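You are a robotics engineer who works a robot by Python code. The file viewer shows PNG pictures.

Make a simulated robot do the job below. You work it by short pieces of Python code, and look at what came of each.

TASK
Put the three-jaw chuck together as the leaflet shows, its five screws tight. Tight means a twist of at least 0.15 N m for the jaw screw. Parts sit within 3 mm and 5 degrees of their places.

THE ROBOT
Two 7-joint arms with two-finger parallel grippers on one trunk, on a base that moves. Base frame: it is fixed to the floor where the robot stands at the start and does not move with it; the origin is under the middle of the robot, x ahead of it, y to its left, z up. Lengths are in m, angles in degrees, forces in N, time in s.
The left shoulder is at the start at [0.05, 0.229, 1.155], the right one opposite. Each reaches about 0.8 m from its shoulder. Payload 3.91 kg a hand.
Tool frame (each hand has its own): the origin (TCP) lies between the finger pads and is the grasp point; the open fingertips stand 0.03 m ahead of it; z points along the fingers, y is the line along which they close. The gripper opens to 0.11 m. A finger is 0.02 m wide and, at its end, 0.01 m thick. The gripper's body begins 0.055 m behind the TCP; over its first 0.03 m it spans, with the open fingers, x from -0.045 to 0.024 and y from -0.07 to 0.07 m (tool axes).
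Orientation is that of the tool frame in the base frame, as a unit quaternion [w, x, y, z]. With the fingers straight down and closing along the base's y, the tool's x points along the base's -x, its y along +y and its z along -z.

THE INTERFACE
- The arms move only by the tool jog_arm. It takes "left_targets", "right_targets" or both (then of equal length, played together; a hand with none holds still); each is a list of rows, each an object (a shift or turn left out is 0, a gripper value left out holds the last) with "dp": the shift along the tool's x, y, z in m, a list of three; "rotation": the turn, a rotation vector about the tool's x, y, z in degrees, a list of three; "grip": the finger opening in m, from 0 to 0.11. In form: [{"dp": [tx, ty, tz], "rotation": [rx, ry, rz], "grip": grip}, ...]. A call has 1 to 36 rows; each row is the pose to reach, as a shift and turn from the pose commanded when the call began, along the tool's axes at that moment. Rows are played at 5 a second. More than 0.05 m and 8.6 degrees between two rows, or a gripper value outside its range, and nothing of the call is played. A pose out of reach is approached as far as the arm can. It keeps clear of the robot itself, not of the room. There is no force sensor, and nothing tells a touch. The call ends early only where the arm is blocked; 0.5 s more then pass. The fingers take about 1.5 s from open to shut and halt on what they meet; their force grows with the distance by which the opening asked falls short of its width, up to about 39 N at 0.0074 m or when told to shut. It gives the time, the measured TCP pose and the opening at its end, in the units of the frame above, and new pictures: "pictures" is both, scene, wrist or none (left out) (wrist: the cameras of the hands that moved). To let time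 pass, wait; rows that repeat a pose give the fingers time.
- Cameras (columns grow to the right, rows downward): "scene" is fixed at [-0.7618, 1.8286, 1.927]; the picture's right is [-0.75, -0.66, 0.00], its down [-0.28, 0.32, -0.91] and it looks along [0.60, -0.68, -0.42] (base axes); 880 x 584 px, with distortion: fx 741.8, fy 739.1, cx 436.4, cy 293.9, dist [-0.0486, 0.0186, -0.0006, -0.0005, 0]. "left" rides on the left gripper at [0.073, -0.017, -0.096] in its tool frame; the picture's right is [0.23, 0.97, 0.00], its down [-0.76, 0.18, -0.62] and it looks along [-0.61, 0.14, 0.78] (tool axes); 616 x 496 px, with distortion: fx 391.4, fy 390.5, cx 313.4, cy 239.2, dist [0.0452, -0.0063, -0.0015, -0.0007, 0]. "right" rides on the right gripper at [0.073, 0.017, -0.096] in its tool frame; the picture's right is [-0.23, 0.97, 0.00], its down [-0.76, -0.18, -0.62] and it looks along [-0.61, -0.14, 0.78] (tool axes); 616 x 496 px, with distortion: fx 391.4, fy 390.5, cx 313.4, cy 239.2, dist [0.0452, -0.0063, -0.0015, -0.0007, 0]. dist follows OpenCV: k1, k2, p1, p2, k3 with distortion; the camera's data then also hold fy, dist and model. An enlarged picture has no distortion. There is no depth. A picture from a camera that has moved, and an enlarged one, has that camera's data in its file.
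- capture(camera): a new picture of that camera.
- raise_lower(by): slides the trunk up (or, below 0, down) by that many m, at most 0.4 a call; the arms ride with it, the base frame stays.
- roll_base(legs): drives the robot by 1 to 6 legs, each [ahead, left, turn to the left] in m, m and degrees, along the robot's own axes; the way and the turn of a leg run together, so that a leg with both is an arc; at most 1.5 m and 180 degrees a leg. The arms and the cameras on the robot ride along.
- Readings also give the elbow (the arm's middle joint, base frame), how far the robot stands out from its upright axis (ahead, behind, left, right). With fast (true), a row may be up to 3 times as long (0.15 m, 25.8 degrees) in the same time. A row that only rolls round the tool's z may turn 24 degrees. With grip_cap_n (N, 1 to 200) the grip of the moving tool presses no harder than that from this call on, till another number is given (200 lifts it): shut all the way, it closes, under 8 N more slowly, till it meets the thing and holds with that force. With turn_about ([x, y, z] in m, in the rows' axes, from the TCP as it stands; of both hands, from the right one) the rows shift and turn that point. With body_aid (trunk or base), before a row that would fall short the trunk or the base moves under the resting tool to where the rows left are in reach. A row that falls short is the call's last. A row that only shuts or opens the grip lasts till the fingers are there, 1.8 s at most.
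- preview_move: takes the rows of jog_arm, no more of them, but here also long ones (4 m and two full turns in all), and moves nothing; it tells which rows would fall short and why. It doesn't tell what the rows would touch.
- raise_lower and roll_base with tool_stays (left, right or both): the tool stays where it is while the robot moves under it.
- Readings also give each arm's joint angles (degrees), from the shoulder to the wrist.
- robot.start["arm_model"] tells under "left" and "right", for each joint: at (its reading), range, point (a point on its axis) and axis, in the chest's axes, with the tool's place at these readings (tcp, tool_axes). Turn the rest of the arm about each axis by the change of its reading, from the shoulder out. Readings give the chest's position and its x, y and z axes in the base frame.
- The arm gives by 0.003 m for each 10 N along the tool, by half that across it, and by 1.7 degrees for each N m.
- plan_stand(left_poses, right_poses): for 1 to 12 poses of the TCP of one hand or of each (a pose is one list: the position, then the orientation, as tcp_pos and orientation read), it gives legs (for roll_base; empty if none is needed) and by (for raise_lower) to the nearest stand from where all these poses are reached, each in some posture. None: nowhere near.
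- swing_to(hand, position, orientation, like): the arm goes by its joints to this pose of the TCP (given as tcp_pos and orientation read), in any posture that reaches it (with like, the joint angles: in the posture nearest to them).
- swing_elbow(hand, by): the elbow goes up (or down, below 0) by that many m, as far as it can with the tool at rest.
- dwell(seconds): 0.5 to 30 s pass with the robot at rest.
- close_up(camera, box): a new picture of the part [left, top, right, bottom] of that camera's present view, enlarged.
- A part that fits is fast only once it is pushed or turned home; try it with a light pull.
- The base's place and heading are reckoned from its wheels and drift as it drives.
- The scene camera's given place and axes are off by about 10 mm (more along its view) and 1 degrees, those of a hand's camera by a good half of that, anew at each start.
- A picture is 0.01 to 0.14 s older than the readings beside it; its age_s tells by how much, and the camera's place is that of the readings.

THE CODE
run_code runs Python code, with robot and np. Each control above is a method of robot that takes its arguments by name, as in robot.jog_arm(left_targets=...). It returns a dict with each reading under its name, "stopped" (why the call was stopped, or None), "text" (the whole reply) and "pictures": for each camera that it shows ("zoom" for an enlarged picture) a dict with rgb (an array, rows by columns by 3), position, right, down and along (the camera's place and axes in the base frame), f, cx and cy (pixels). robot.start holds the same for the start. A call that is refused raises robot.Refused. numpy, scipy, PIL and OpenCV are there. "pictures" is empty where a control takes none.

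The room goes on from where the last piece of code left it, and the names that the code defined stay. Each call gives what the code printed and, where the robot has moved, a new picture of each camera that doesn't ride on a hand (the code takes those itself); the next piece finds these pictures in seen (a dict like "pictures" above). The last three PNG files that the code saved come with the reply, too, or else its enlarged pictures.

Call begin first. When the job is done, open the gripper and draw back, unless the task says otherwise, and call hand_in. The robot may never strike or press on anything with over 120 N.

Request:
begin()

```text
The code runs in /workdir/runs/start0.
time: 0.0
left_tcp_pos: [0.2854, 0.3381, 1.1464]
left_orientation: [0.0, 0.0, 1.0, 0.0]
left_grip_width: 0.1103
left_joint angles: [11.6, 115.3, 14.9, 125.1, 126.1, -95.9, 37.8]
left_elbow: [0.0404, 0.5073, 1.2949]
right_tcp_pos: [0.285, 0.041, 1.1165]
right_orientation: [0.001, 0.0, 1.0, 0.0]
right_grip_width: 0.1097
right_joint angles: [101.4, 5.5, -70.8, 108.5, 107.8, -105.1, 107.3]
right_elbow: [0.3545, -0.2415, 1.2231]
trunk travel left (down, up): [-0.375, 0.128]
robot x, y, heading: [-0.0006, -0.0025, -0.0]
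stands out: [0.416, 0.295, 0.581, 0.304]
chest position: [-0.0009, 0.0004, 1.1551]
chest axes: [[1.0, 0.0, 0.0], [0.0, 1.0, 0.0], [0.0, 0.0, 1.0]]
at 0 s; pictures: scene
```

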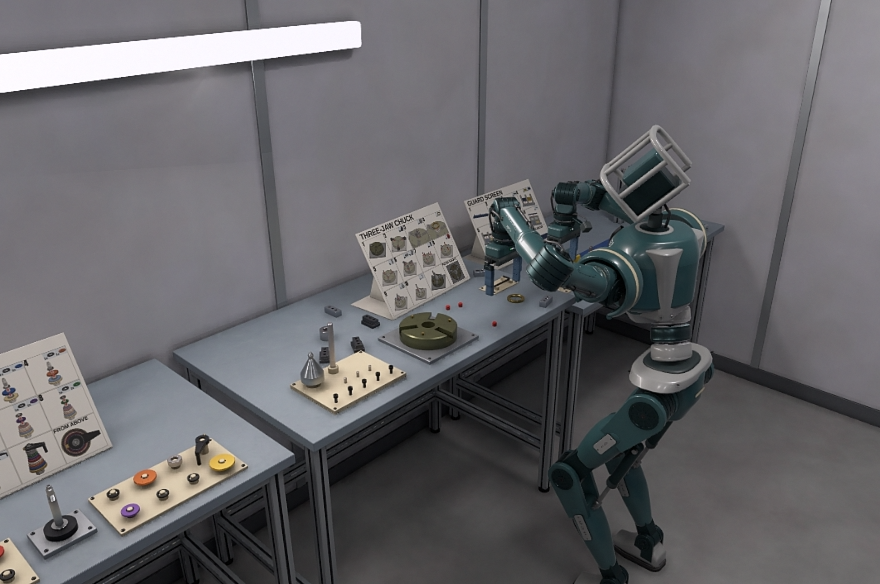

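```python
from PIL import Image
print(robot.start.keys())
print(robot.start["arm_model"])
r=robot.close_up(camera="scene", box=[345,195,485,325])
print(r["text"])
r=robot.close_up(camera="scene", box=[280,290,450,420])
r=robot.close_up(camera="scene", box=[390,250,570,380])
```

```text
dict_keys(['stopped', 'text', 'time', 'left_tcp_pos', 'left_orientation', 'left_grip_width', 'left_joint angles', 'left_elbow', 'right_tcp_pos', 'right_orientation', 'right_grip_width', 'right_joint angles', 'right_elbow', 'trunk travel left (down, up)', 'robot x, y, heading', 'stands out', 'chest position', 'chest axes', 'pictures', 'arm_model'])
{'left': {'at': [11.61, 115.33, 14.85, 125.14, 126.1, -95.91, 37.81], 'range': [[-66.0, 170.0], [-23.0, 147.0], [-147.0, 147.0], [2.0, 144.0], [-164.0, 164.0], [-115.0, 115.0], [-172.0, 172.0]], 'point': [[0.05, 0.1646, 0.0], [0.05, 0.229, 0.0], [0.042, 0.3131, 0.039], [0.0413, 0.507, 0.1383], [0.1257, 0.462, 0.16], [0.286, 0.3375, 0.1811], [0.286, 0.3375, 0.1261]], 'axis': [[0.0, -1.0, 0.0], [0.9795, 0.0, 0.2013], [0.0861, -0.9039, -0.4191], [0.4269, 0.4135, -0.8042], [-0.7857, 0.6099, -0.1034], [-0.6133, -0.7898, 0.0009], [0.0002, 0.001, 1.0]], 'slides': [False, False, False, False, False, False, False], 'tcp': [0.2859, 0.3374, -0.0089], 'tool_axes': [[-1.0, 0.0003, 0.0002], [0.0003, 1.0, -0.001], [-0.0002, -0.001, -1.0]]}, 'right': {'at': [101.41, 5.54, -70.8, 108.52, 107.78, -105.07, 107.32], 'range': [[-66.0, 170.0], [-23.0, 147.0], [-147.0, 147.0], [2.0, 144.0], [-164.0, 164.0], [-115.0, 115.0], [-172.0, 172.0]], 'point': [[0.05, -0.1646, 0.0], [0.05, -0.229, 0.0], [0.1407, -0.238, 0.0183], [0.3529, -0.2401, 0.0679], [0.344, -0.1475, 0.0987], [0.2855, 0.0406, 0.1518], [0.2855, 0.0406, 0.0968]], 'axis': [[0.0, -1.0, 0.0], [0.1979, 0.0, -0.9802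], [0.9756, -0.0965, 0.197], [-0.218, -0.3273, 0.9194], [-0.2869, 0.922, 0.2602], [0.9548, 0.2971, 0.0001], [0.0, 0.0002, -1.0]], 'slides': [False, False, False, False, False, False, False], 'tcp': [0.2855, 0.0407, -0.0382], 'tool_axes': [[-1.0, 0.0006, 0.0], [0.0006, 1.0, 0.0002], [0.0, 0.0002, -1.0]]}}
4.44 times; it has an f, cx and cy of its own
at 0 s; pictures: 002_zoom.png, 003_zoom.png, 004_zoom.png
```

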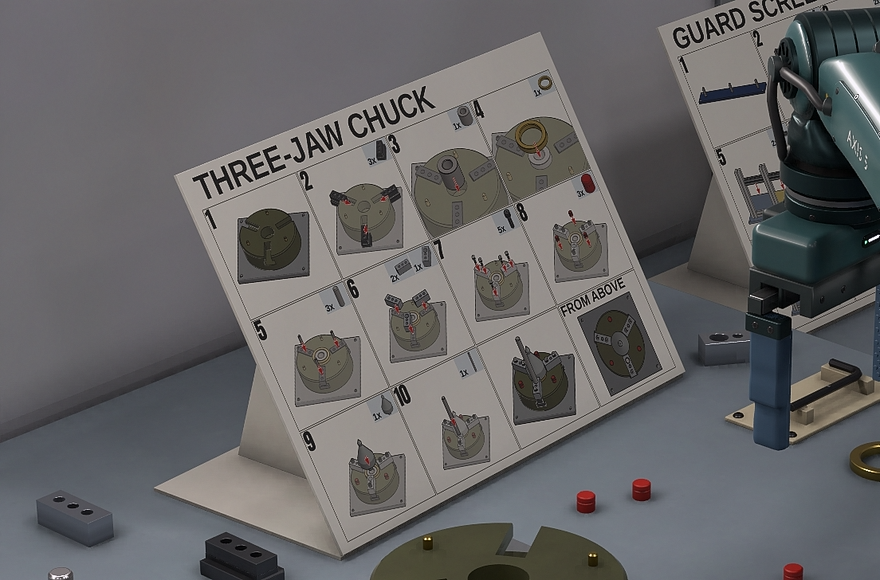

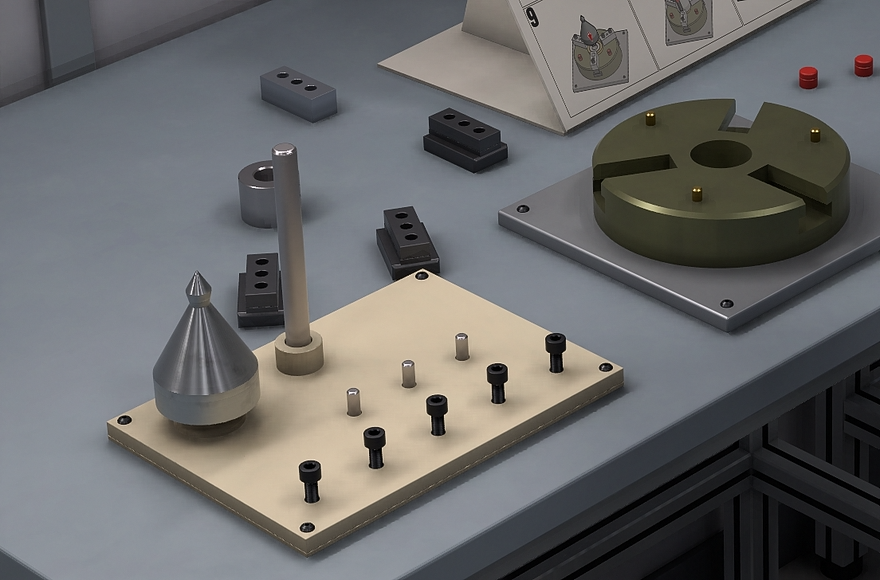

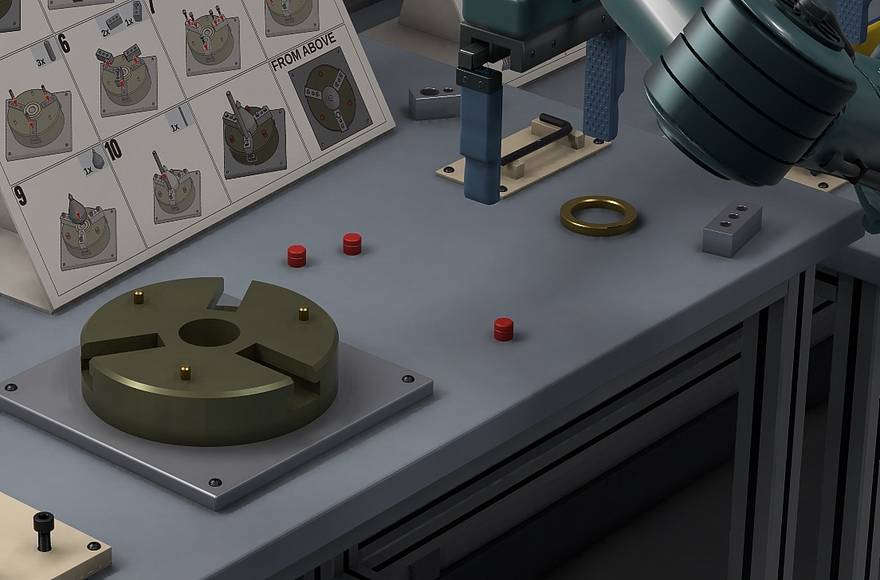

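```python
import cv2, os
print(os.listdir('.'))
def save(p,name):
    Image.fromarray(p['rgb'] if isinstance(p,dict) else p).save(name)
r=robot.capture(camera="left"); save(r['pictures']['left'],'l.png')
print({k:v for k,v in r['pictures']['left'].items() if k!='rgb'})
r=robot.capture(camera="right"); save(r['pictures']['right'],'r.png')
print({k:v for k,v in r['pictures']['right'].items() if k!='rgb'})
print({k:v for k,v in robot.start['pictures']['scene'].items() if k!='rgb'})
```

```text
['now.json', '.link', '.new', '.mark', '.shown', 'printed.txt', 'pics']
{'position': array([0.2126, 0.3206, 1.2421]), 'right': array([-2.263e-01,  9.740e-01,  6.000e-04]), 'down': array([0.7619, 0.1767, 0.6232]), 'along': array([ 0.6069,  0.1414, -0.782 ]), 'f': 391.4, 'cx': 313.4, 'cy': 239.2, 'fy': 390.5, 'dist': array([ 0.0452, -0.0063, -0.0015, -0.0007,  0.    ]), 'model': 'radial', 'age_s': 0.044}
{'position': array([0.2129, 0.0574, 1.2131]), 'right': array([ 2.274e-01,  9.738e-01, -8.000e-04]), 'down': array([ 0.7613, -0.1773,  0.6237]), 'along': array([ 0.6072, -0.1424, -0.7817]), 'f': 391.4, 'cx': 313.4, 'cy': 239.2, 'fy': 390.5, 'dist': array([ 0.0452, -0.0063, -0.0015, -0.0007,  0.    ]), 'model': 'radial', 'age_s': 0.029}
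{'position': array([-0.7618,  1.8286,  1.927 ]), 'right': array([-0.7517, -0.6595,  0.    ]), 'down': array([-0.2769,  0.3156, -0.9076]), 'along': array([ 0.5986, -0.6822, -0.4199]), 'f': 741.8, 'cx': 436.4, 'cy': 293.9, 'fy': 739.1, 'dist': array([-0.0486,  0.0186, -0.0006, -0.0005,  0.    ]), 'model': 'radial', 'age_s': 0.05}
at 0 s; pictures: l.png, r.png
```

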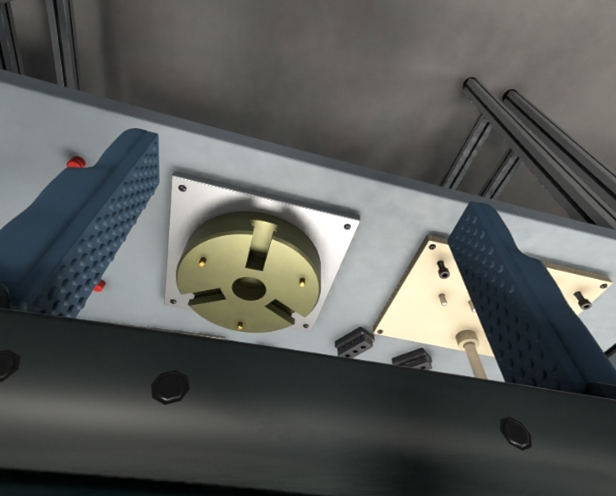

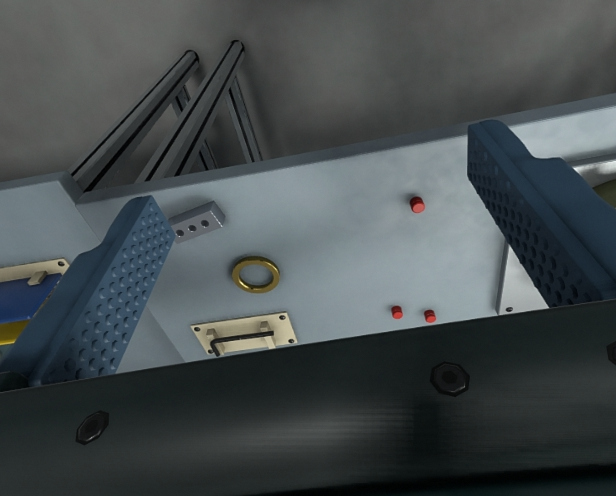

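```python
r=robot.close_up(camera="scene", box=[365,210,425,270])
print(r['text'])
r=robot.close_up(camera="scene", box=[405,205,465,265])
r=robot.close_up(camera="scene", box=[385,245,475,320])
```

```text
9.63 times; it has an f, cx and cy of its own
at 0 s; pictures: 007_zoom.png, 008_zoom.png, 009_zoom.png
```

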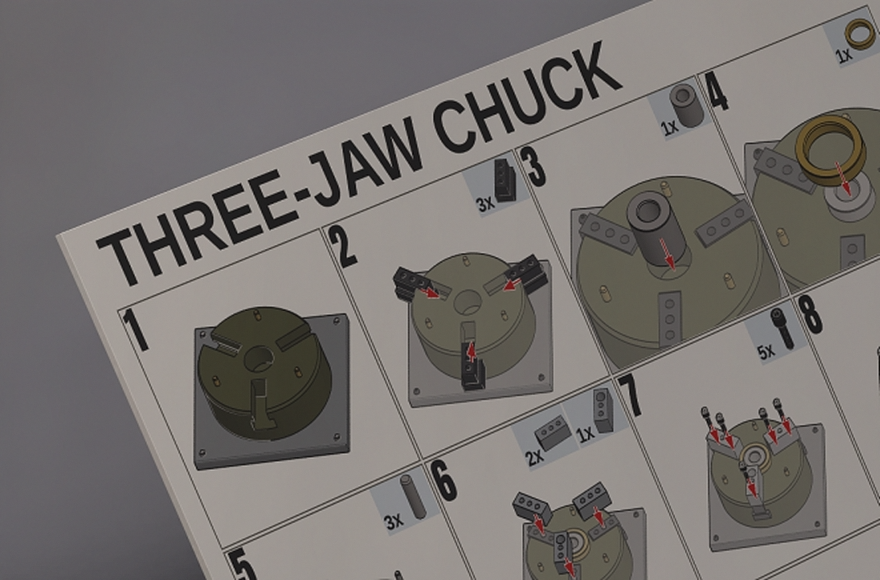

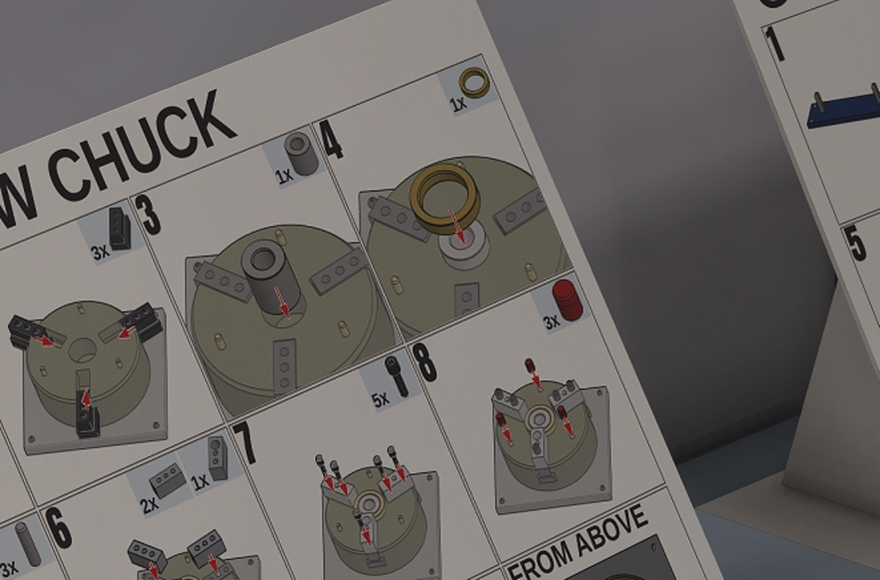

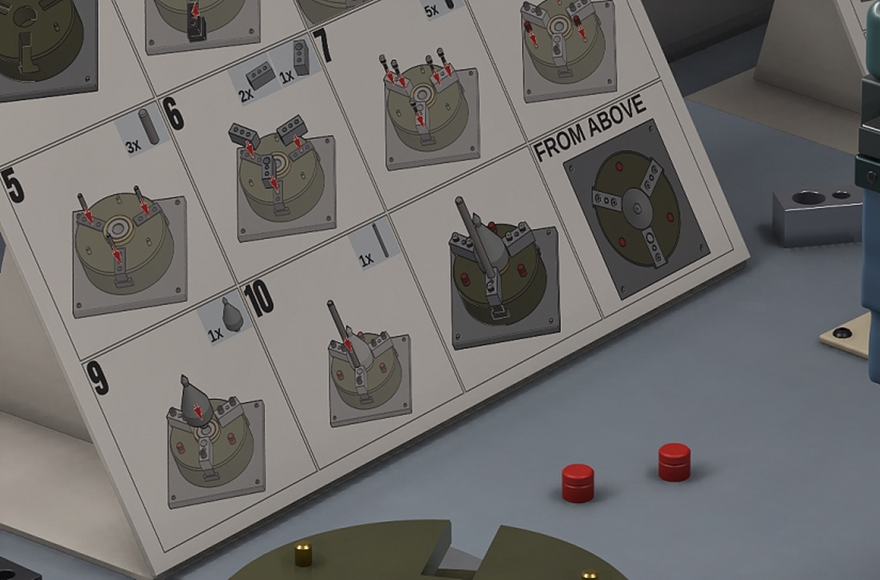

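```python
from scipy.spatial.transform import Rotation as Rot
import json
np.set_printoptions(precision=4,suppress=True,linewidth=160)
def camR(p):
    R=np.stack([p['right'],p['down'],p['along']],1)
    u,s,vt=np.linalg.svd(R); return u@vt
def Kd(p):
    K=np.array([[p['f'],0,p['cx']],[0,p.get('fy',p['f']),p['cy']],[0,0,1.]])
    d=np.array(p.get('dist',np.zeros(5)),float)
    return K,d
def ray(p,uv):
    K,d=Kd(p)
    n=cv2.undistortPoints(np.array(uv,float).reshape(-1,1,2),K,d).reshape(-1,2)
    v=np.c_[n,np.ones(len(n))]@camR(p).T
    v/=np.linalg.norm(v,axis=1,keepdims=True)
    return np.array(p['position'],float), (v[0] if np.ndim(uv)==1 else v)
def onz(p,uv,z):
    o,v=ray(p,uv)
    if v.ndim==1: return o+v*(z-o[2])/v[2]
    return o+v*((z-o[2])/v[:,2])[:,None]
def proj(p,X):
    K,d=Kd(p); X=np.array(X,float)
    Xc=(X.reshape(-1,3)-p['position'])@camR(p)
    uv,_=cv2.projectPoints(Xc.reshape(-1,1,3),np.zeros(3),np.zeros(3),K,d)
    uv=uv.reshape(-1,2)
    return uv[0] if X.ndim==1 else uv
def tri(obs):
    A=np.zeros((3,3));b=np.zeros(3);rs=[]
    for p,uv in obs:
        o,v=ray(p,uv);M=np.eye(3)-np.outer(v,v);A+=M;b+=M@o;rs.append((o,M))
    X=np.linalg.solve(A,b)
    return X,[round(float(np.linalg.norm(M@(X-o))),4) for o,M in rs]
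L0=robot.capture(camera="left")['pictures']['left']
R0=robot.capture(camera="right")['pictures']['right']
Z2=robot.close_up(camera="scene", box=[280,290,450,420])['pictures']['zoom']
Z3=robot.close_up(camera="scene", box=[390,250,570,380])['pictures']['zoom']
print({k:v for k,v in Z3.items() if k!='rgb'},Z3['rgb'].shape)
print('chuck',tri([(L0,(248,289)),(Z3,(209,332))]))
print('plate corner screws',tri([(L0,(182,188)),(Z3,(408,379))]),tri([(L0,(346,226)),(Z3,(215,483))]),tri([(L0,(306,325)),(Z3,(11,387))]))
print('red',tri([(R0,(417,204)),(Z3,(504,329))]),tri([(R0,(397,312)),(Z3,(352,244))]),tri([(R0,(430,316)),(Z3,(297,256))]))
print('ring',tri([(R0,(256,274)),(Z3,(599,213))]))
```

```text
{'position': array([-0.7618,  1.8286,  1.927 ]), 'right': array([-0.7517, -0.6595,  0.    ]), 'down': array([-0.2769,  0.3156, -0.9076]), 'along': array([ 0.5986, -0.6822, -0.4199]), 'f': 3291.9, 'cx': 245.8, 'cy': 195.7, 'age_s': 0.05} (580, 880, 3)
chuck (array([0.5929, 0.3216, 0.8841]), [0.0018, 0.0018])
plate corner screws (array([0.4873, 0.2267, 0.8447]), [0.0054, 0.0054]) (array([0.4916, 0.4279, 0.8479]), [0.0025, 0.0025]) (array([0.6904, 0.4199, 0.8471]), [0.0008, 0.0008])
red (array([0.4865, 0.1172, 0.8405]), [0.0061, 0.0061]) (array([0.6665, 0.0757, 0.8382]), [0.003, 0.003]) (array([0.6833, 0.121 , 0.8397]), [0.0025, 0.0025])
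ring (array([ 0.5579, -0.1004,  0.8332]), [0.007, 0.007])
at 0 s; pictures: 012_zoom.png, 013_zoom.png
```

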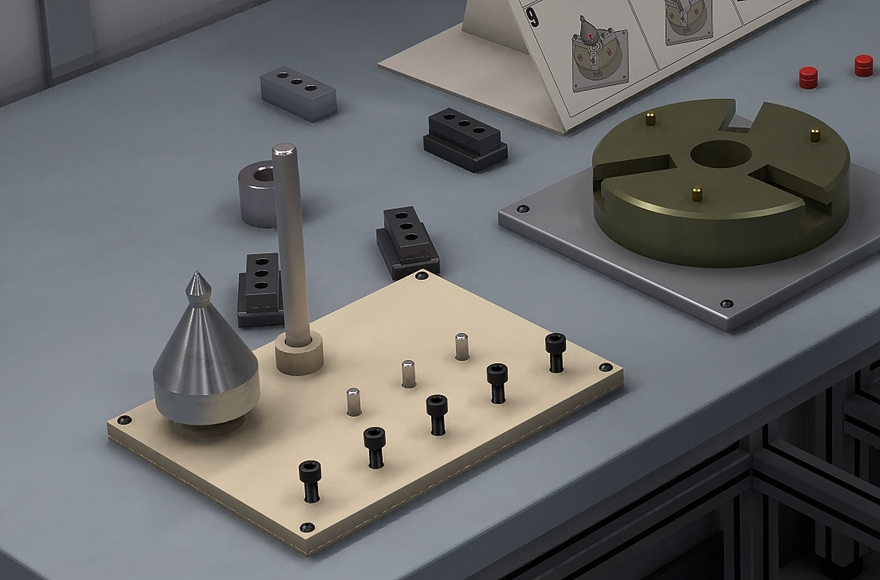

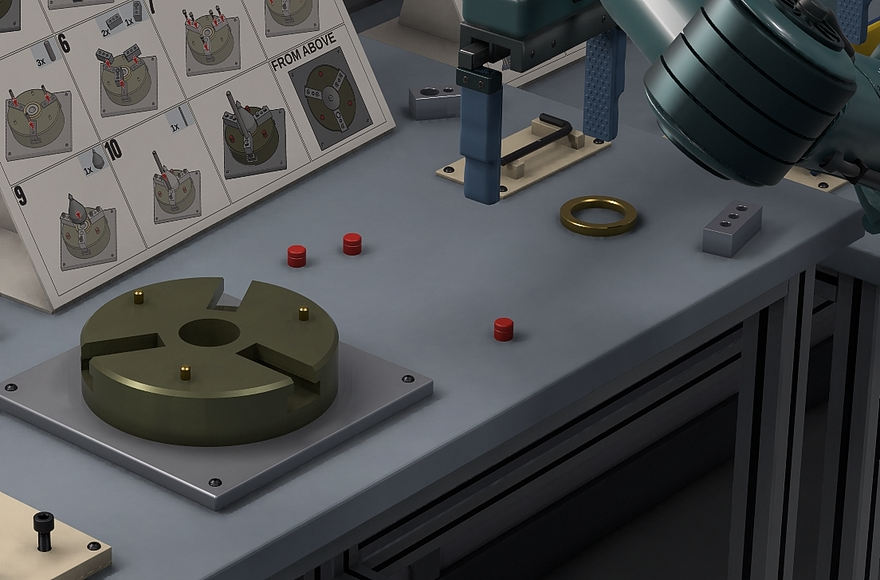

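```python
print(onz(Z3,(55,310),0.83),onz(Z3,(396,126),0.83))
S0=robot.start['pictures']['scene']
for n,uv in dict(tl=(172,350),bl=(313,447),br=(581,300)).items(): print(n,onz(S0,uv,0.83))
for n,uv,z in [('jawA',(297,85),.85),('mA',(465,125),.85),('mB',(404,226),.85),('mC',(262,274),.85),('sleeve',(266,175),.865),('cone',(207,420),.85),('bar',(299,345),.86),('pin1',(353,410),.84),('pin3',(461,355),.84),('s1',(311,497),.84),('s5',(556,368),.84)]:
    print(n,onz(Z2,uv,z))
for n,uv,z in [('jawB',(435,93),.85),('jawC',(732,215),.85),('key',(530,150),.85)]:
    print(n,onz(Z3,uv,z))
# leaflet top corners
o,v=ray(S0,(354,233)); 
for t in (1.9,2.0,2.1,2.2): print(o+v*t)
r=robot.dwell(seconds=0.5)
print(r['text'])
```

```text
[0.7754 0.2901 0.83  ] [ 0.7993 -0.14    0.83  ]
tl [1.1371 0.8831 0.83  ]
bl [0.4396 0.9155 0.83  ]
br [ 0.3918 -0.2464  0.83  ]
jawA [0.9526 0.3962 0.85  ]
mA [0.8104 0.3598 0.85  ]
mB [0.7309 0.495  0.85  ]
mC [0.753  0.6037 0.85  ]
sleeve [0.837  0.5259 0.865 ]
cone [0.6386 0.7474 0.85  ]
bar [0.6511 0.6604 0.86  ]
pin1 [0.592  0.6695 0.84  ]
pin3 [0.5896 0.5781 0.84  ]
s1 [0.5376 0.7529 0.84  ]
s5 [0.5322 0.5493 0.84  ]
jawB [ 0.7895 -0.1792  0.85  ]
jawC [ 0.469  -0.1415  0.85  ]
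key [ 0.6596 -0.1376  0.85  ]
[0.565  0.6336 1.2776]
[0.6348 0.5707 1.2434]
[0.7046 0.5078 1.2092]
[0.7745 0.4449 1.1751]
time: 0.5
left_tcp_pos: [0.2854, 0.3381, 1.1464]
left_orientation: [0.0, 0.0, 1.0, 0.001]
left_grip_width: 0.1103
left_joint angles: [11.6, 115.3, 14.8, 125.1, 126.1, -95.9, 37.8]
left_elbow: [0.0404, 0.5073, 1.2949]
right_tcp_pos: [0.2851, 0.041, 1.1166]
right_orientation: [0.001, 0.0, 1.0, 0.0]
right_grip_width: 0.1097
right_joint angles: [101.4, 5.5, -70.8, 108.5, 107.8, -105.1, 107.3]
right_elbow: [0.3545, -0.2415, 1.2231]
trunk travel left (down, up): [-0.375, 0.128]
robot x, y, heading: [-0.0006, -0.0025, -0.0]
stands out: [0.416, 0.295, 0.581, 0.304]
chest position: [-0.0009, 0.0004, 1.1551]
chest axes: [[1.0, 0.0, 0.0], [0.0, 1.0, 0.0], [0.0, 0.0, 1.0]]
at 1 s; pictures: scene
```

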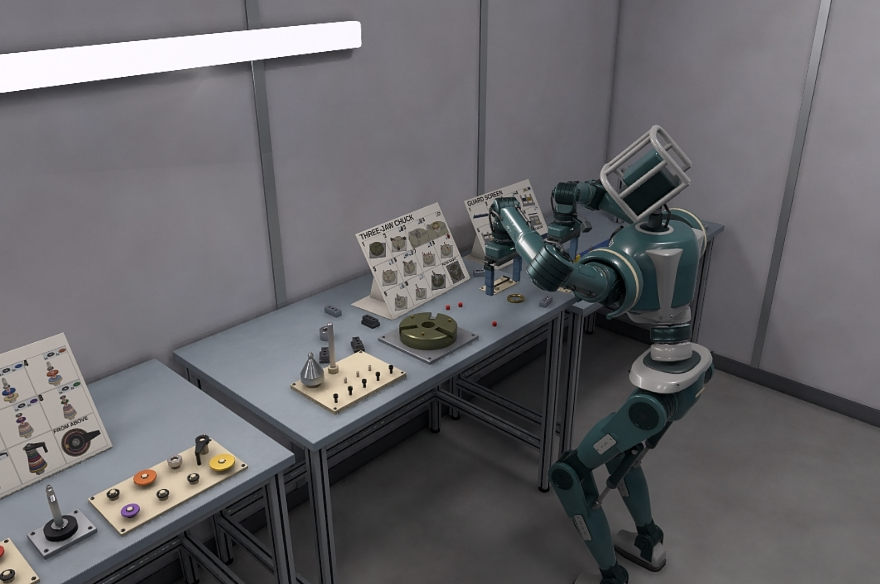

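```python
RD=np.diag([-1.,1,-1])
def Rz(a): return Rot.from_euler('z',a,degrees=True).as_matrix()
def Ry(a): return Rot.from_euler('y',a,degrees=True).as_matrix()
def Rx(a): return Rot.from_euler('x',a,degrees=True).as_matrix()
def ori(yaw=0,tilt=0,roll=0): return Rz(yaw)@Ry(-tilt)@Rx(roll)@RD
def q2R(q): return Rot.from_quat([q[1],q[2],q[3],q[0]]).as_matrix()
def R2q(R):
    q=Rot.from_matrix(R).as_quat(); return [float(q[3]),float(q[0]),float(q[1]),float(q[2])]
LAST=r
def meas(h,r=None):
    r=r or LAST
    return np.array(r[h+'_tcp_pos'],float), q2R(r[h+'_orientation'])
CMD={h:meas(h) for h in ('left','right')}
def sync(h=None):
    for k in ([h] if h else ['left','right']): CMD[k]=meas(k)
def rows_for(h,poses):
    p0,R0_=CMD[h]; out=[]
    for P in poses:
        p,R=P[0],P[1]
        row={'dp':[float(x) for x in R0_.T@(np.array(p)-p0)],'rotation':[float(x) for x in Rot.from_matrix(R0_.T@R).as_rotvec(degrees=True)]}
        if len(P)>2 and P[2] is not None: row['grip']=float(P[2])
        out.append(row)
    return out
def interp(p0,R0_,p,R,step=0.04,rstep=8,nmin=1):
    p=np.array(p,float); rv=Rot.from_matrix(R0_.T@R).as_rotvec()
    n=max(nmin,int(np.ceil(np.linalg.norm(p-p0)/step-1e-6)),int(np.ceil(np.degrees(np.linalg.norm(rv))/rstep-1e-6)))
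    return [(p0+(p-p0)*i/n,R0_@Rot.from_rotvec(rv*i/n).as_matrix()) for i in range(1,n+1)]
def status(h):
    p,R=meas(h); pc,Rc=CMD[h]
    e=Rot.from_matrix(R@Rc.T).as_rotvec(degrees=True)
    return f"{h} t={LAST['time']:.0f} p={p} err_mm={np.round((p-pc)*1000,1)} rot_err={np.round(e,2)} grip={LAST[h+'_grip_width']} J={LAST[h+'_joint angles']}"
def play(h,poses,quiet=False,**kw):
    global LAST
    for i in range(0,len(poses),36):
        ch=poses[i:i+36]
        r=robot.jog_arm(**{h+'_targets':rows_for(h,ch)},**kw); LAST=r
        if r['stopped']:
            print('STOPPED',r['stopped']); print(r['text']); CMD[h]=(np.array(ch[-1][0],float),ch[-1][1]); print(status(h)); sync(h); raise RuntimeError('stopped')
        CMD[h]=(np.array(ch[-1][0],float),ch[-1][1])
    if not quiet: print(status(h))
    return r
def move(h,p=None,R=None,grip=None,step=0.04,rstep=8,d=None,nmin=1,quiet=False,**kw):
    p0,R0_=CMD[h]
    if p is None: p=p0
    if d is not None: p=np.array(p)+np.array(d)
    if R is None: R=R0_
    poses=[(a,b,grip) for a,b in interp(p0,R0_,p,R,step,rstep,nmin)]
    return play(h,poses,quiet=quiet,**kw)
def preview(h,p,R):
    r=robot.preview_move(**{h+'_targets':rows_for(h,[(p,R)])}); print(r['text']); return r
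def grip(h,w,**kw):
    p,R=CMD[h]; return play(h,[(p,R,w)],**kw)
def cap(h,name=None):
    p=robot.capture(camera=h)['pictures'][h]; p['tool']=meas(h) if h!='scene' else None; p['hand']=h
    if name: save(p,name)
    return p
def zoom(h,box,name=None):
    p=robot.close_up(camera=h,box=[int(round(x)) for x in box])['pictures']['zoom']; p['tool']=meas(h) if h!='scene' else None; p['hand']=h
    if name: save(p,name)
    return p
preview('right',[0.55,0.03,1.15],ori(0,40))
```

```text
every row is in reach
at 1 s; pictures: scene
```

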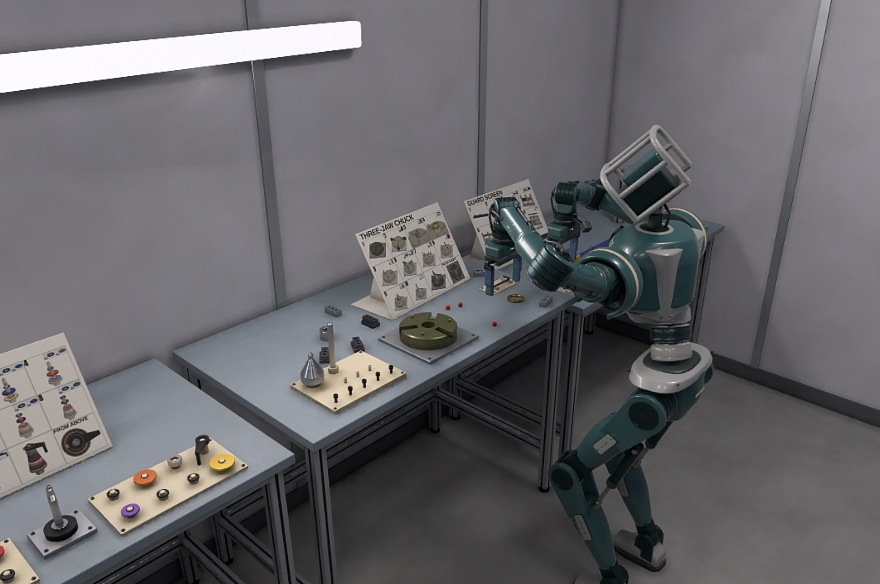

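```python
move('right',[0.58,0.05,1.12],ori(5,42))
p=cap('right','r.png')
```

```text
right t=3 p=[0.5796 0.0502 1.1189] err_mm=[-0.4  0.2 -1.1] rot_err=[-0.37  0.21 -0.22] grip=0.1097 J=[105.4, 5.9, -90.7, 78.9, 65.6, -79.0, 71.1]
at 3 s; pictures: scene, r.png
```

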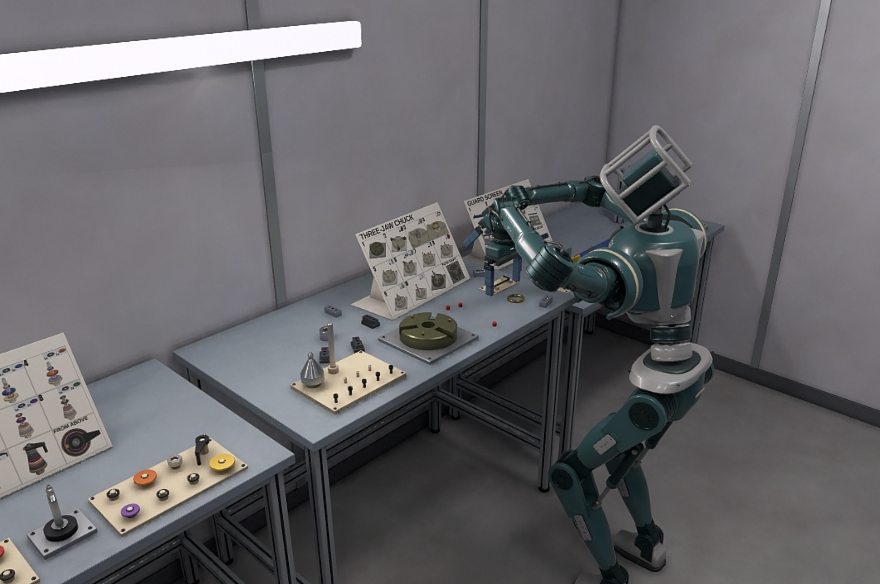

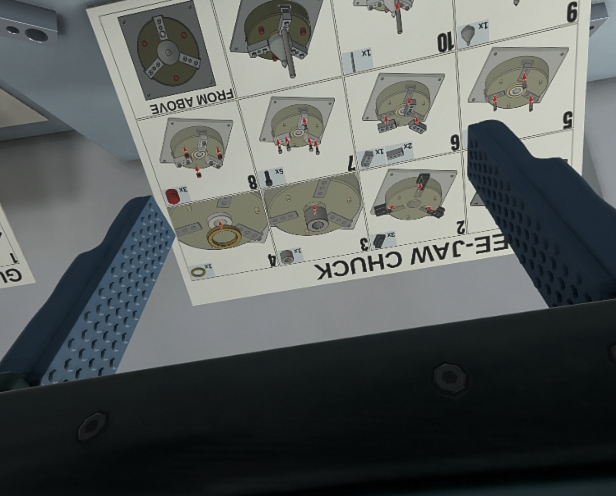

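```python
move('right',[0.60,0.07,1.09],ori(8,32))
p=cap('right')
def rot180(p,name): save(np.ascontiguousarray(p['rgb'][::-1,::-1]),name)
rot180(p,'r.png')
```

```text
right t=3 p=[0.5992 0.0719 1.0893] err_mm=[-0.8  1.9 -0.7] rot_err=[-0.02  0.47 -0.12] grip=0.1097 J=[101.4, -1.3, -88.6, 62.1, 73.2, -78.6, 57.4]
at 3 s; pictures: scene, r.png
```

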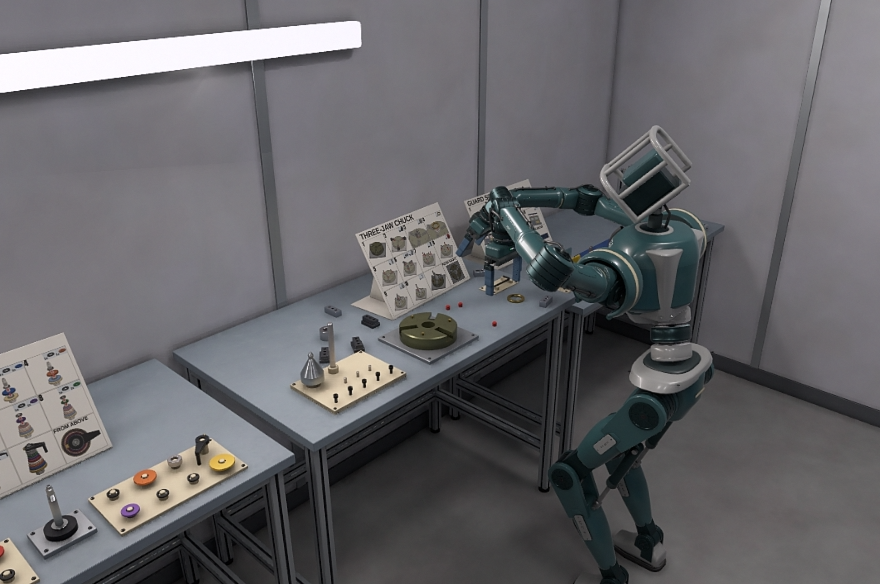

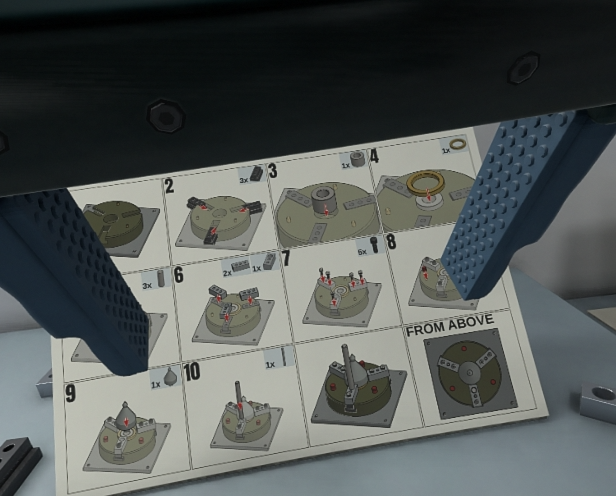

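```python
def z180(h,box,name):
    l,t,r_,b=box
    p=zoom(h,[616-r_,496-b,616-l,496-t]); rot180(p,name); return p
a=z180('right',[400,305,540,435],'a.png');print(a['rgb'].shape)
z180('right',[170,245,300,360],'b.png')
z180('right',[275,232,400,345],'c.png')
```

```text
(500, 616, 3)
at 3 s; pictures: a.png, b.png, c.png
```

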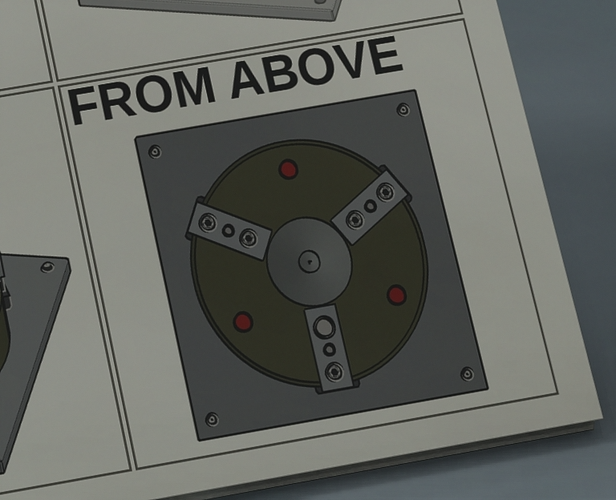

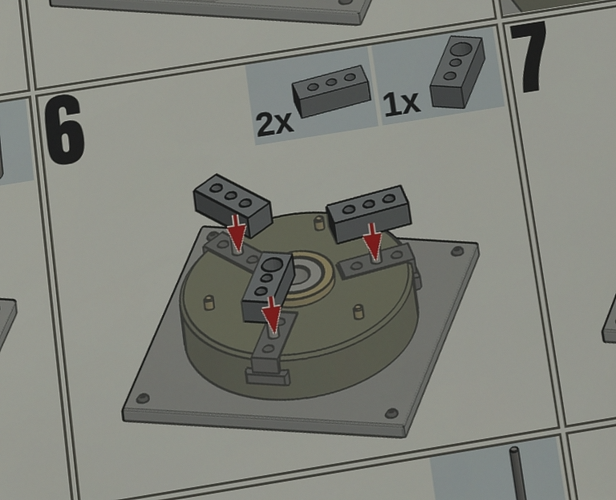

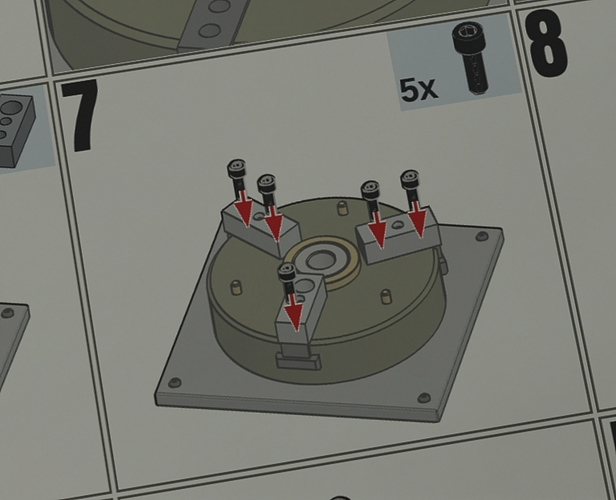

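```python
z180('right',[290,325,420,450],'a.png')
z180('right',[60,345,300,485],'b.png')
z180('right',[160,135,480,262],'c.png')
```

```text
at 3 s; pictures: a.png, b.png, c.png
```

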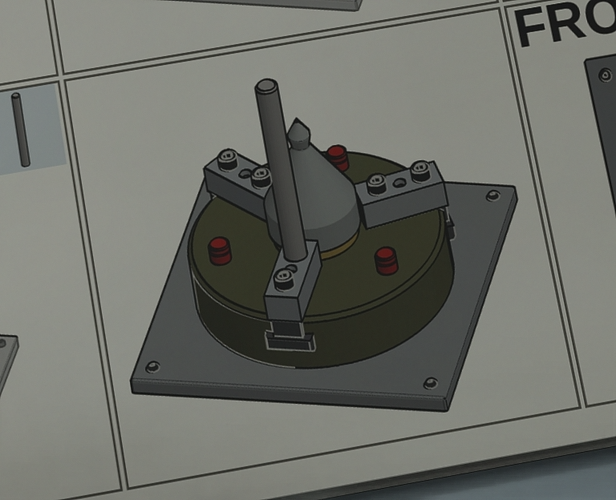

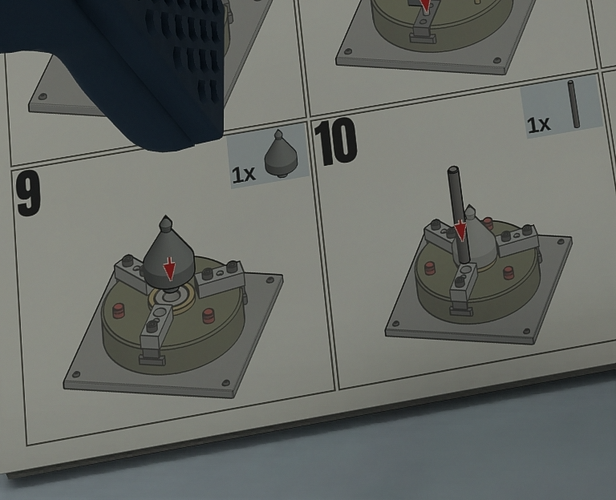

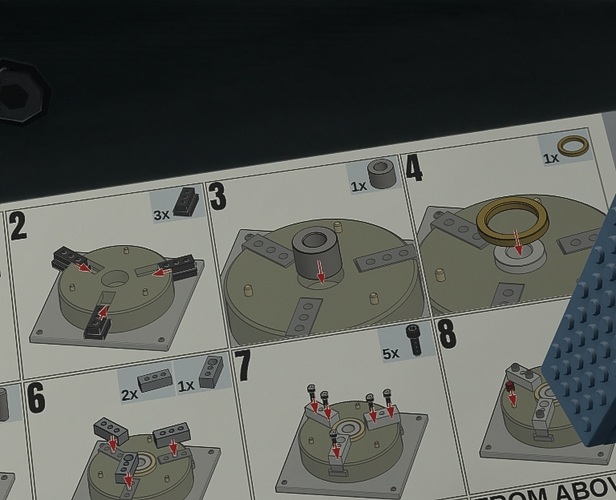

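```python
z180('right',[165,160,280,262],'a.png')
move('right',[0.60,0.09,1.12],ori(14,42))
p=cap('right'); rot180(p,'r.png')
```

```text
right t=4 p=[0.6008 0.0903 1.1195] err_mm=[ 0.8  0.3 -0.5] rot_err=[-0.14  0.44 -0.  ] grip=0.1097 J=[103.4, 0.4, -89.4, 68.3, 67.5, -71.9, 58.6]
at 4 s; pictures: scene, a.png, r.png
```

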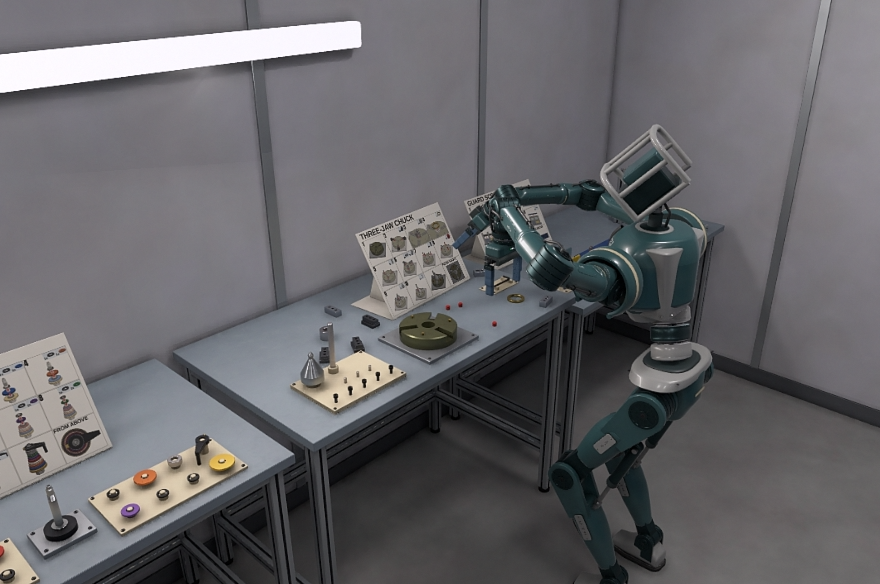

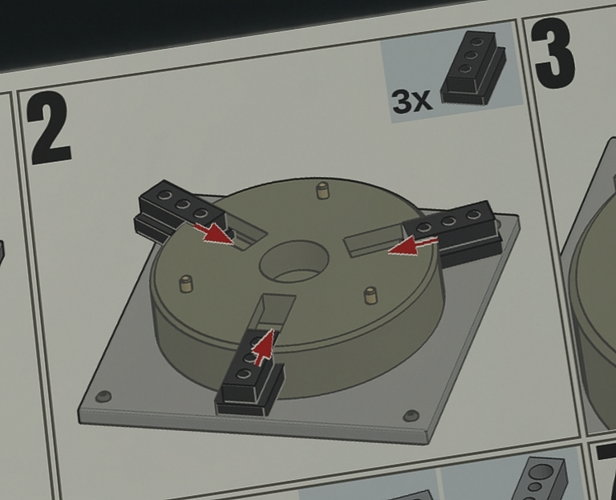

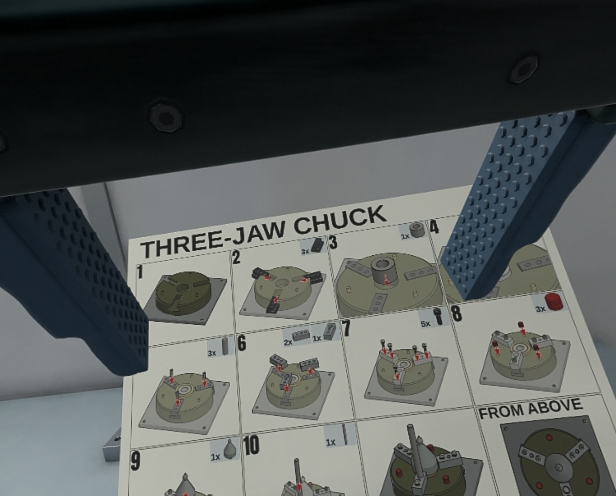

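```python
z180('right',[125,335,245,445],'a.png')
z180('right',[450,285,595,405],'b.png')
z180('right',[130,245,240,340],'c.png')
```

```text
at 4 s; pictures: a.png, b.png, c.png
```

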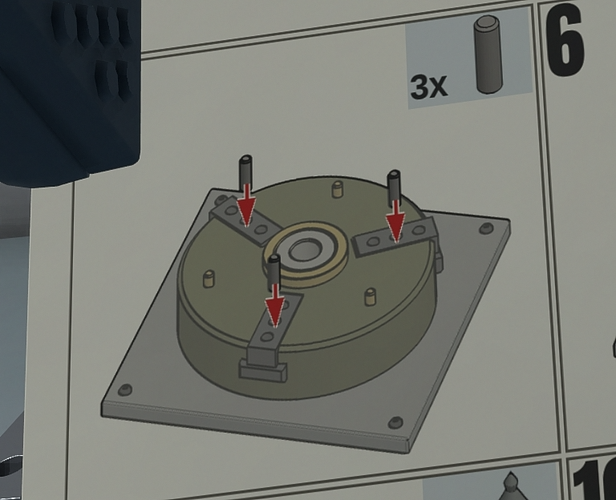

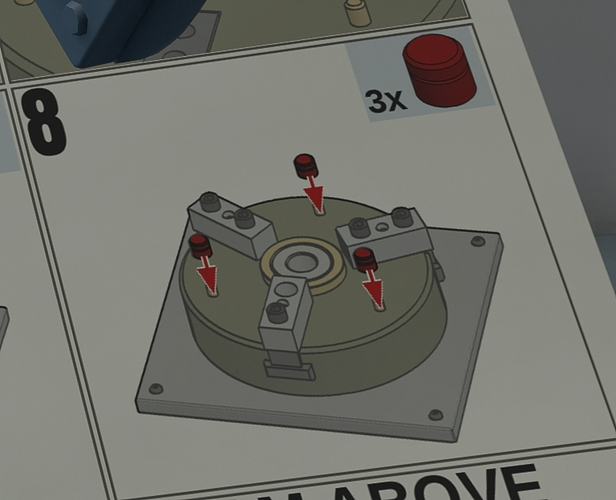

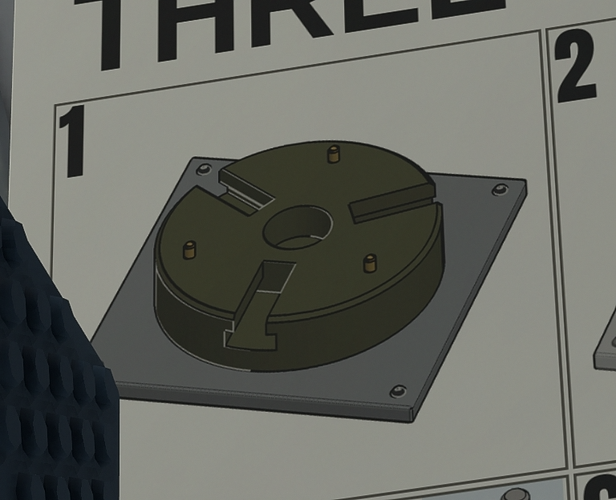

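```python
import time
print({k:v for k,v in LAST.items() if k not in('pictures','text')})
print(open('now.json').read()[:600])
qd=R2q(RD)
r=robot.plan_stand(left_poses=[[0.95,0.40,0.87]+qd,[0.59,0.32,0.92]+qd,[0.64,0.75,0.92]+qd,[0.53,0.55,0.87]+qd],right_poses=[[0.79,-0.18,0.87]+qd,[0.59,0.32,0.92]+qd,[0.47,-0.14,0.87]+qd])
print(r['text'])
r=robot.plan_stand(left_poses=[[0.95,0.40,0.87]+qd,[0.59,0.32,0.92]+qd,[0.64,0.75,0.92]+qd,[0.53,0.55,0.87]+qd])
print(r['text'])
zoom('scene',[500,330,760,584])
```

```text
{'stopped': None, 'time': 4.2, 'left_tcp_pos': [0.2853, 0.338, 1.1463], 'left_orientation': [0.0, 0.0, 1.0, 0.0], 'left_grip_width': 0.1103, 'left_joint angles': [11.6, 115.1, 14.6, 125.4, 125.8, -95.8, 37.9], 'left_elbow': [0.0438, 0.5079, 1.2967], 'right_tcp_pos': [0.6008, 0.0903, 1.1195], 'right_orientation': [0.352, -0.114, 0.928, 0.043], 'right_grip_width': 0.1097, 'right_joint angles': [103.4, 0.4, -89.4, 68.3, 67.5, -71.9, 58.6], 'right_elbow': [0.3486, -0.2109, 1.2288], "right joints allow a turn about the tool's z of": [150.0, -230.0], 'trunk travel left (down, up)': [-0.375, 0.128], 'robot x, y, heading': [-0.0006, -0.0025, -0.0], 'stands out': [0.643, 0.295, 0.581, 0.295], 'chest position': [-0.0002, 0.0002, 1.1564], 'chest axes': [[1.0, 0.0, 0.0001], [0.0, 1.0, 0.0], [-0.0001, 0.0, 1.0]]}
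{"scene": "pics/033_scene"}
legs: None
by: None
legs: [[0.15, 0.3, 0.0], [0.0, 0.0, -60.0]]
by: -0.1
at 4 s; pictures: scene, 039_zoom.png
```

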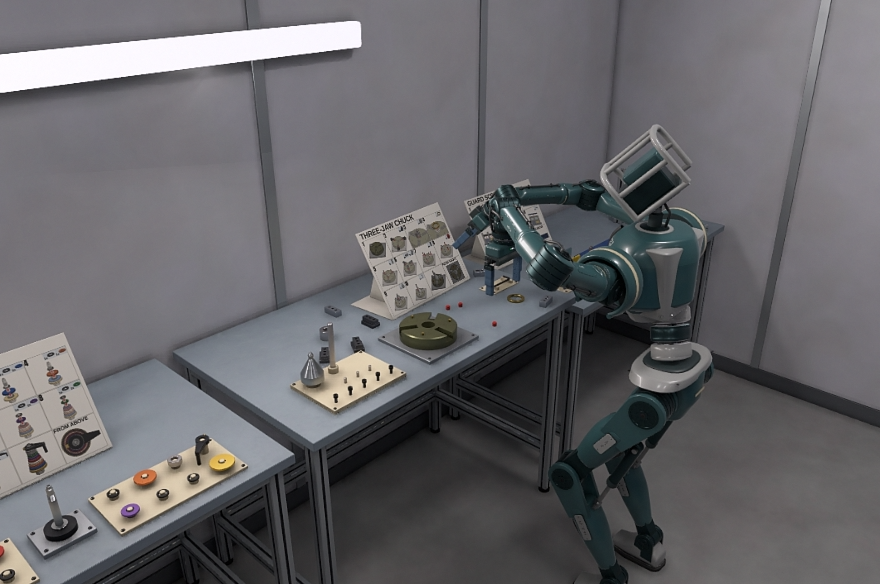

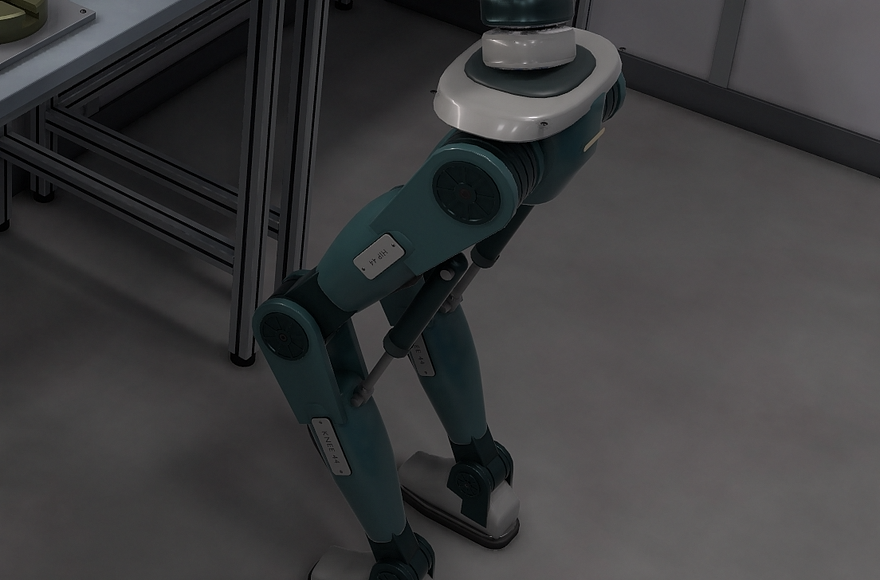

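```python
move('right',[0.33,-0.2,1.13],ori(0,0))
r=robot.roll_base(legs=[[0,0.28,0],[0.19,0,0]]); LAST=r
print(r['text']); sync()
a=cap('left','l.png'); b=cap('right','r.png')
```

```text
right t=7 p=[ 0.331  -0.2027  1.1319] err_mm=[ 1.  -2.7  1.9] rot_err=[ 0.23 -0.23  0.11] grip=0.1097 J=[109.1, 54.6, -76.7, 123.1, 115.8, -107.0, 73.6]
time: 11.0
left_tcp_pos: [0.4751, 0.6118, 1.1466]
left_orientation: [0.0, -0.003, 1.0, 0.0]
left_grip_width: 0.1103
left_joint angles: [11.6, 115.3, 14.8, 125.2, 126.0, -95.9, 37.9]
left_elbow: [0.2305, 0.7826, 1.2941]
right_tcp_pos: [0.5216, 0.0747, 1.1317]
right_orientation: [0.0, -0.004, 1.0, 0.001]
right_grip_width: 0.1097
right_joint angles: [109.1, 54.5, -76.7, 122.9, 116.0, -107.2, 73.6]
right_elbow: [0.4285, -0.1949, 1.2238]
trunk travel left (down, up): [-0.376, 0.127]
robot x, y, heading: [0.1889, 0.2735, 0.3]
stands out: [0.376, 0.295, 0.581, 0.533]
chest position: [0.1913, 0.2743, 1.1551]
chest axes: [[1.0, 0.0061, -0.0003], [-0.0061, 1.0, 0.0], [0.0003, 0.0, 1.0]]
at 11 s; pictures: scene, l.png, r.png
```

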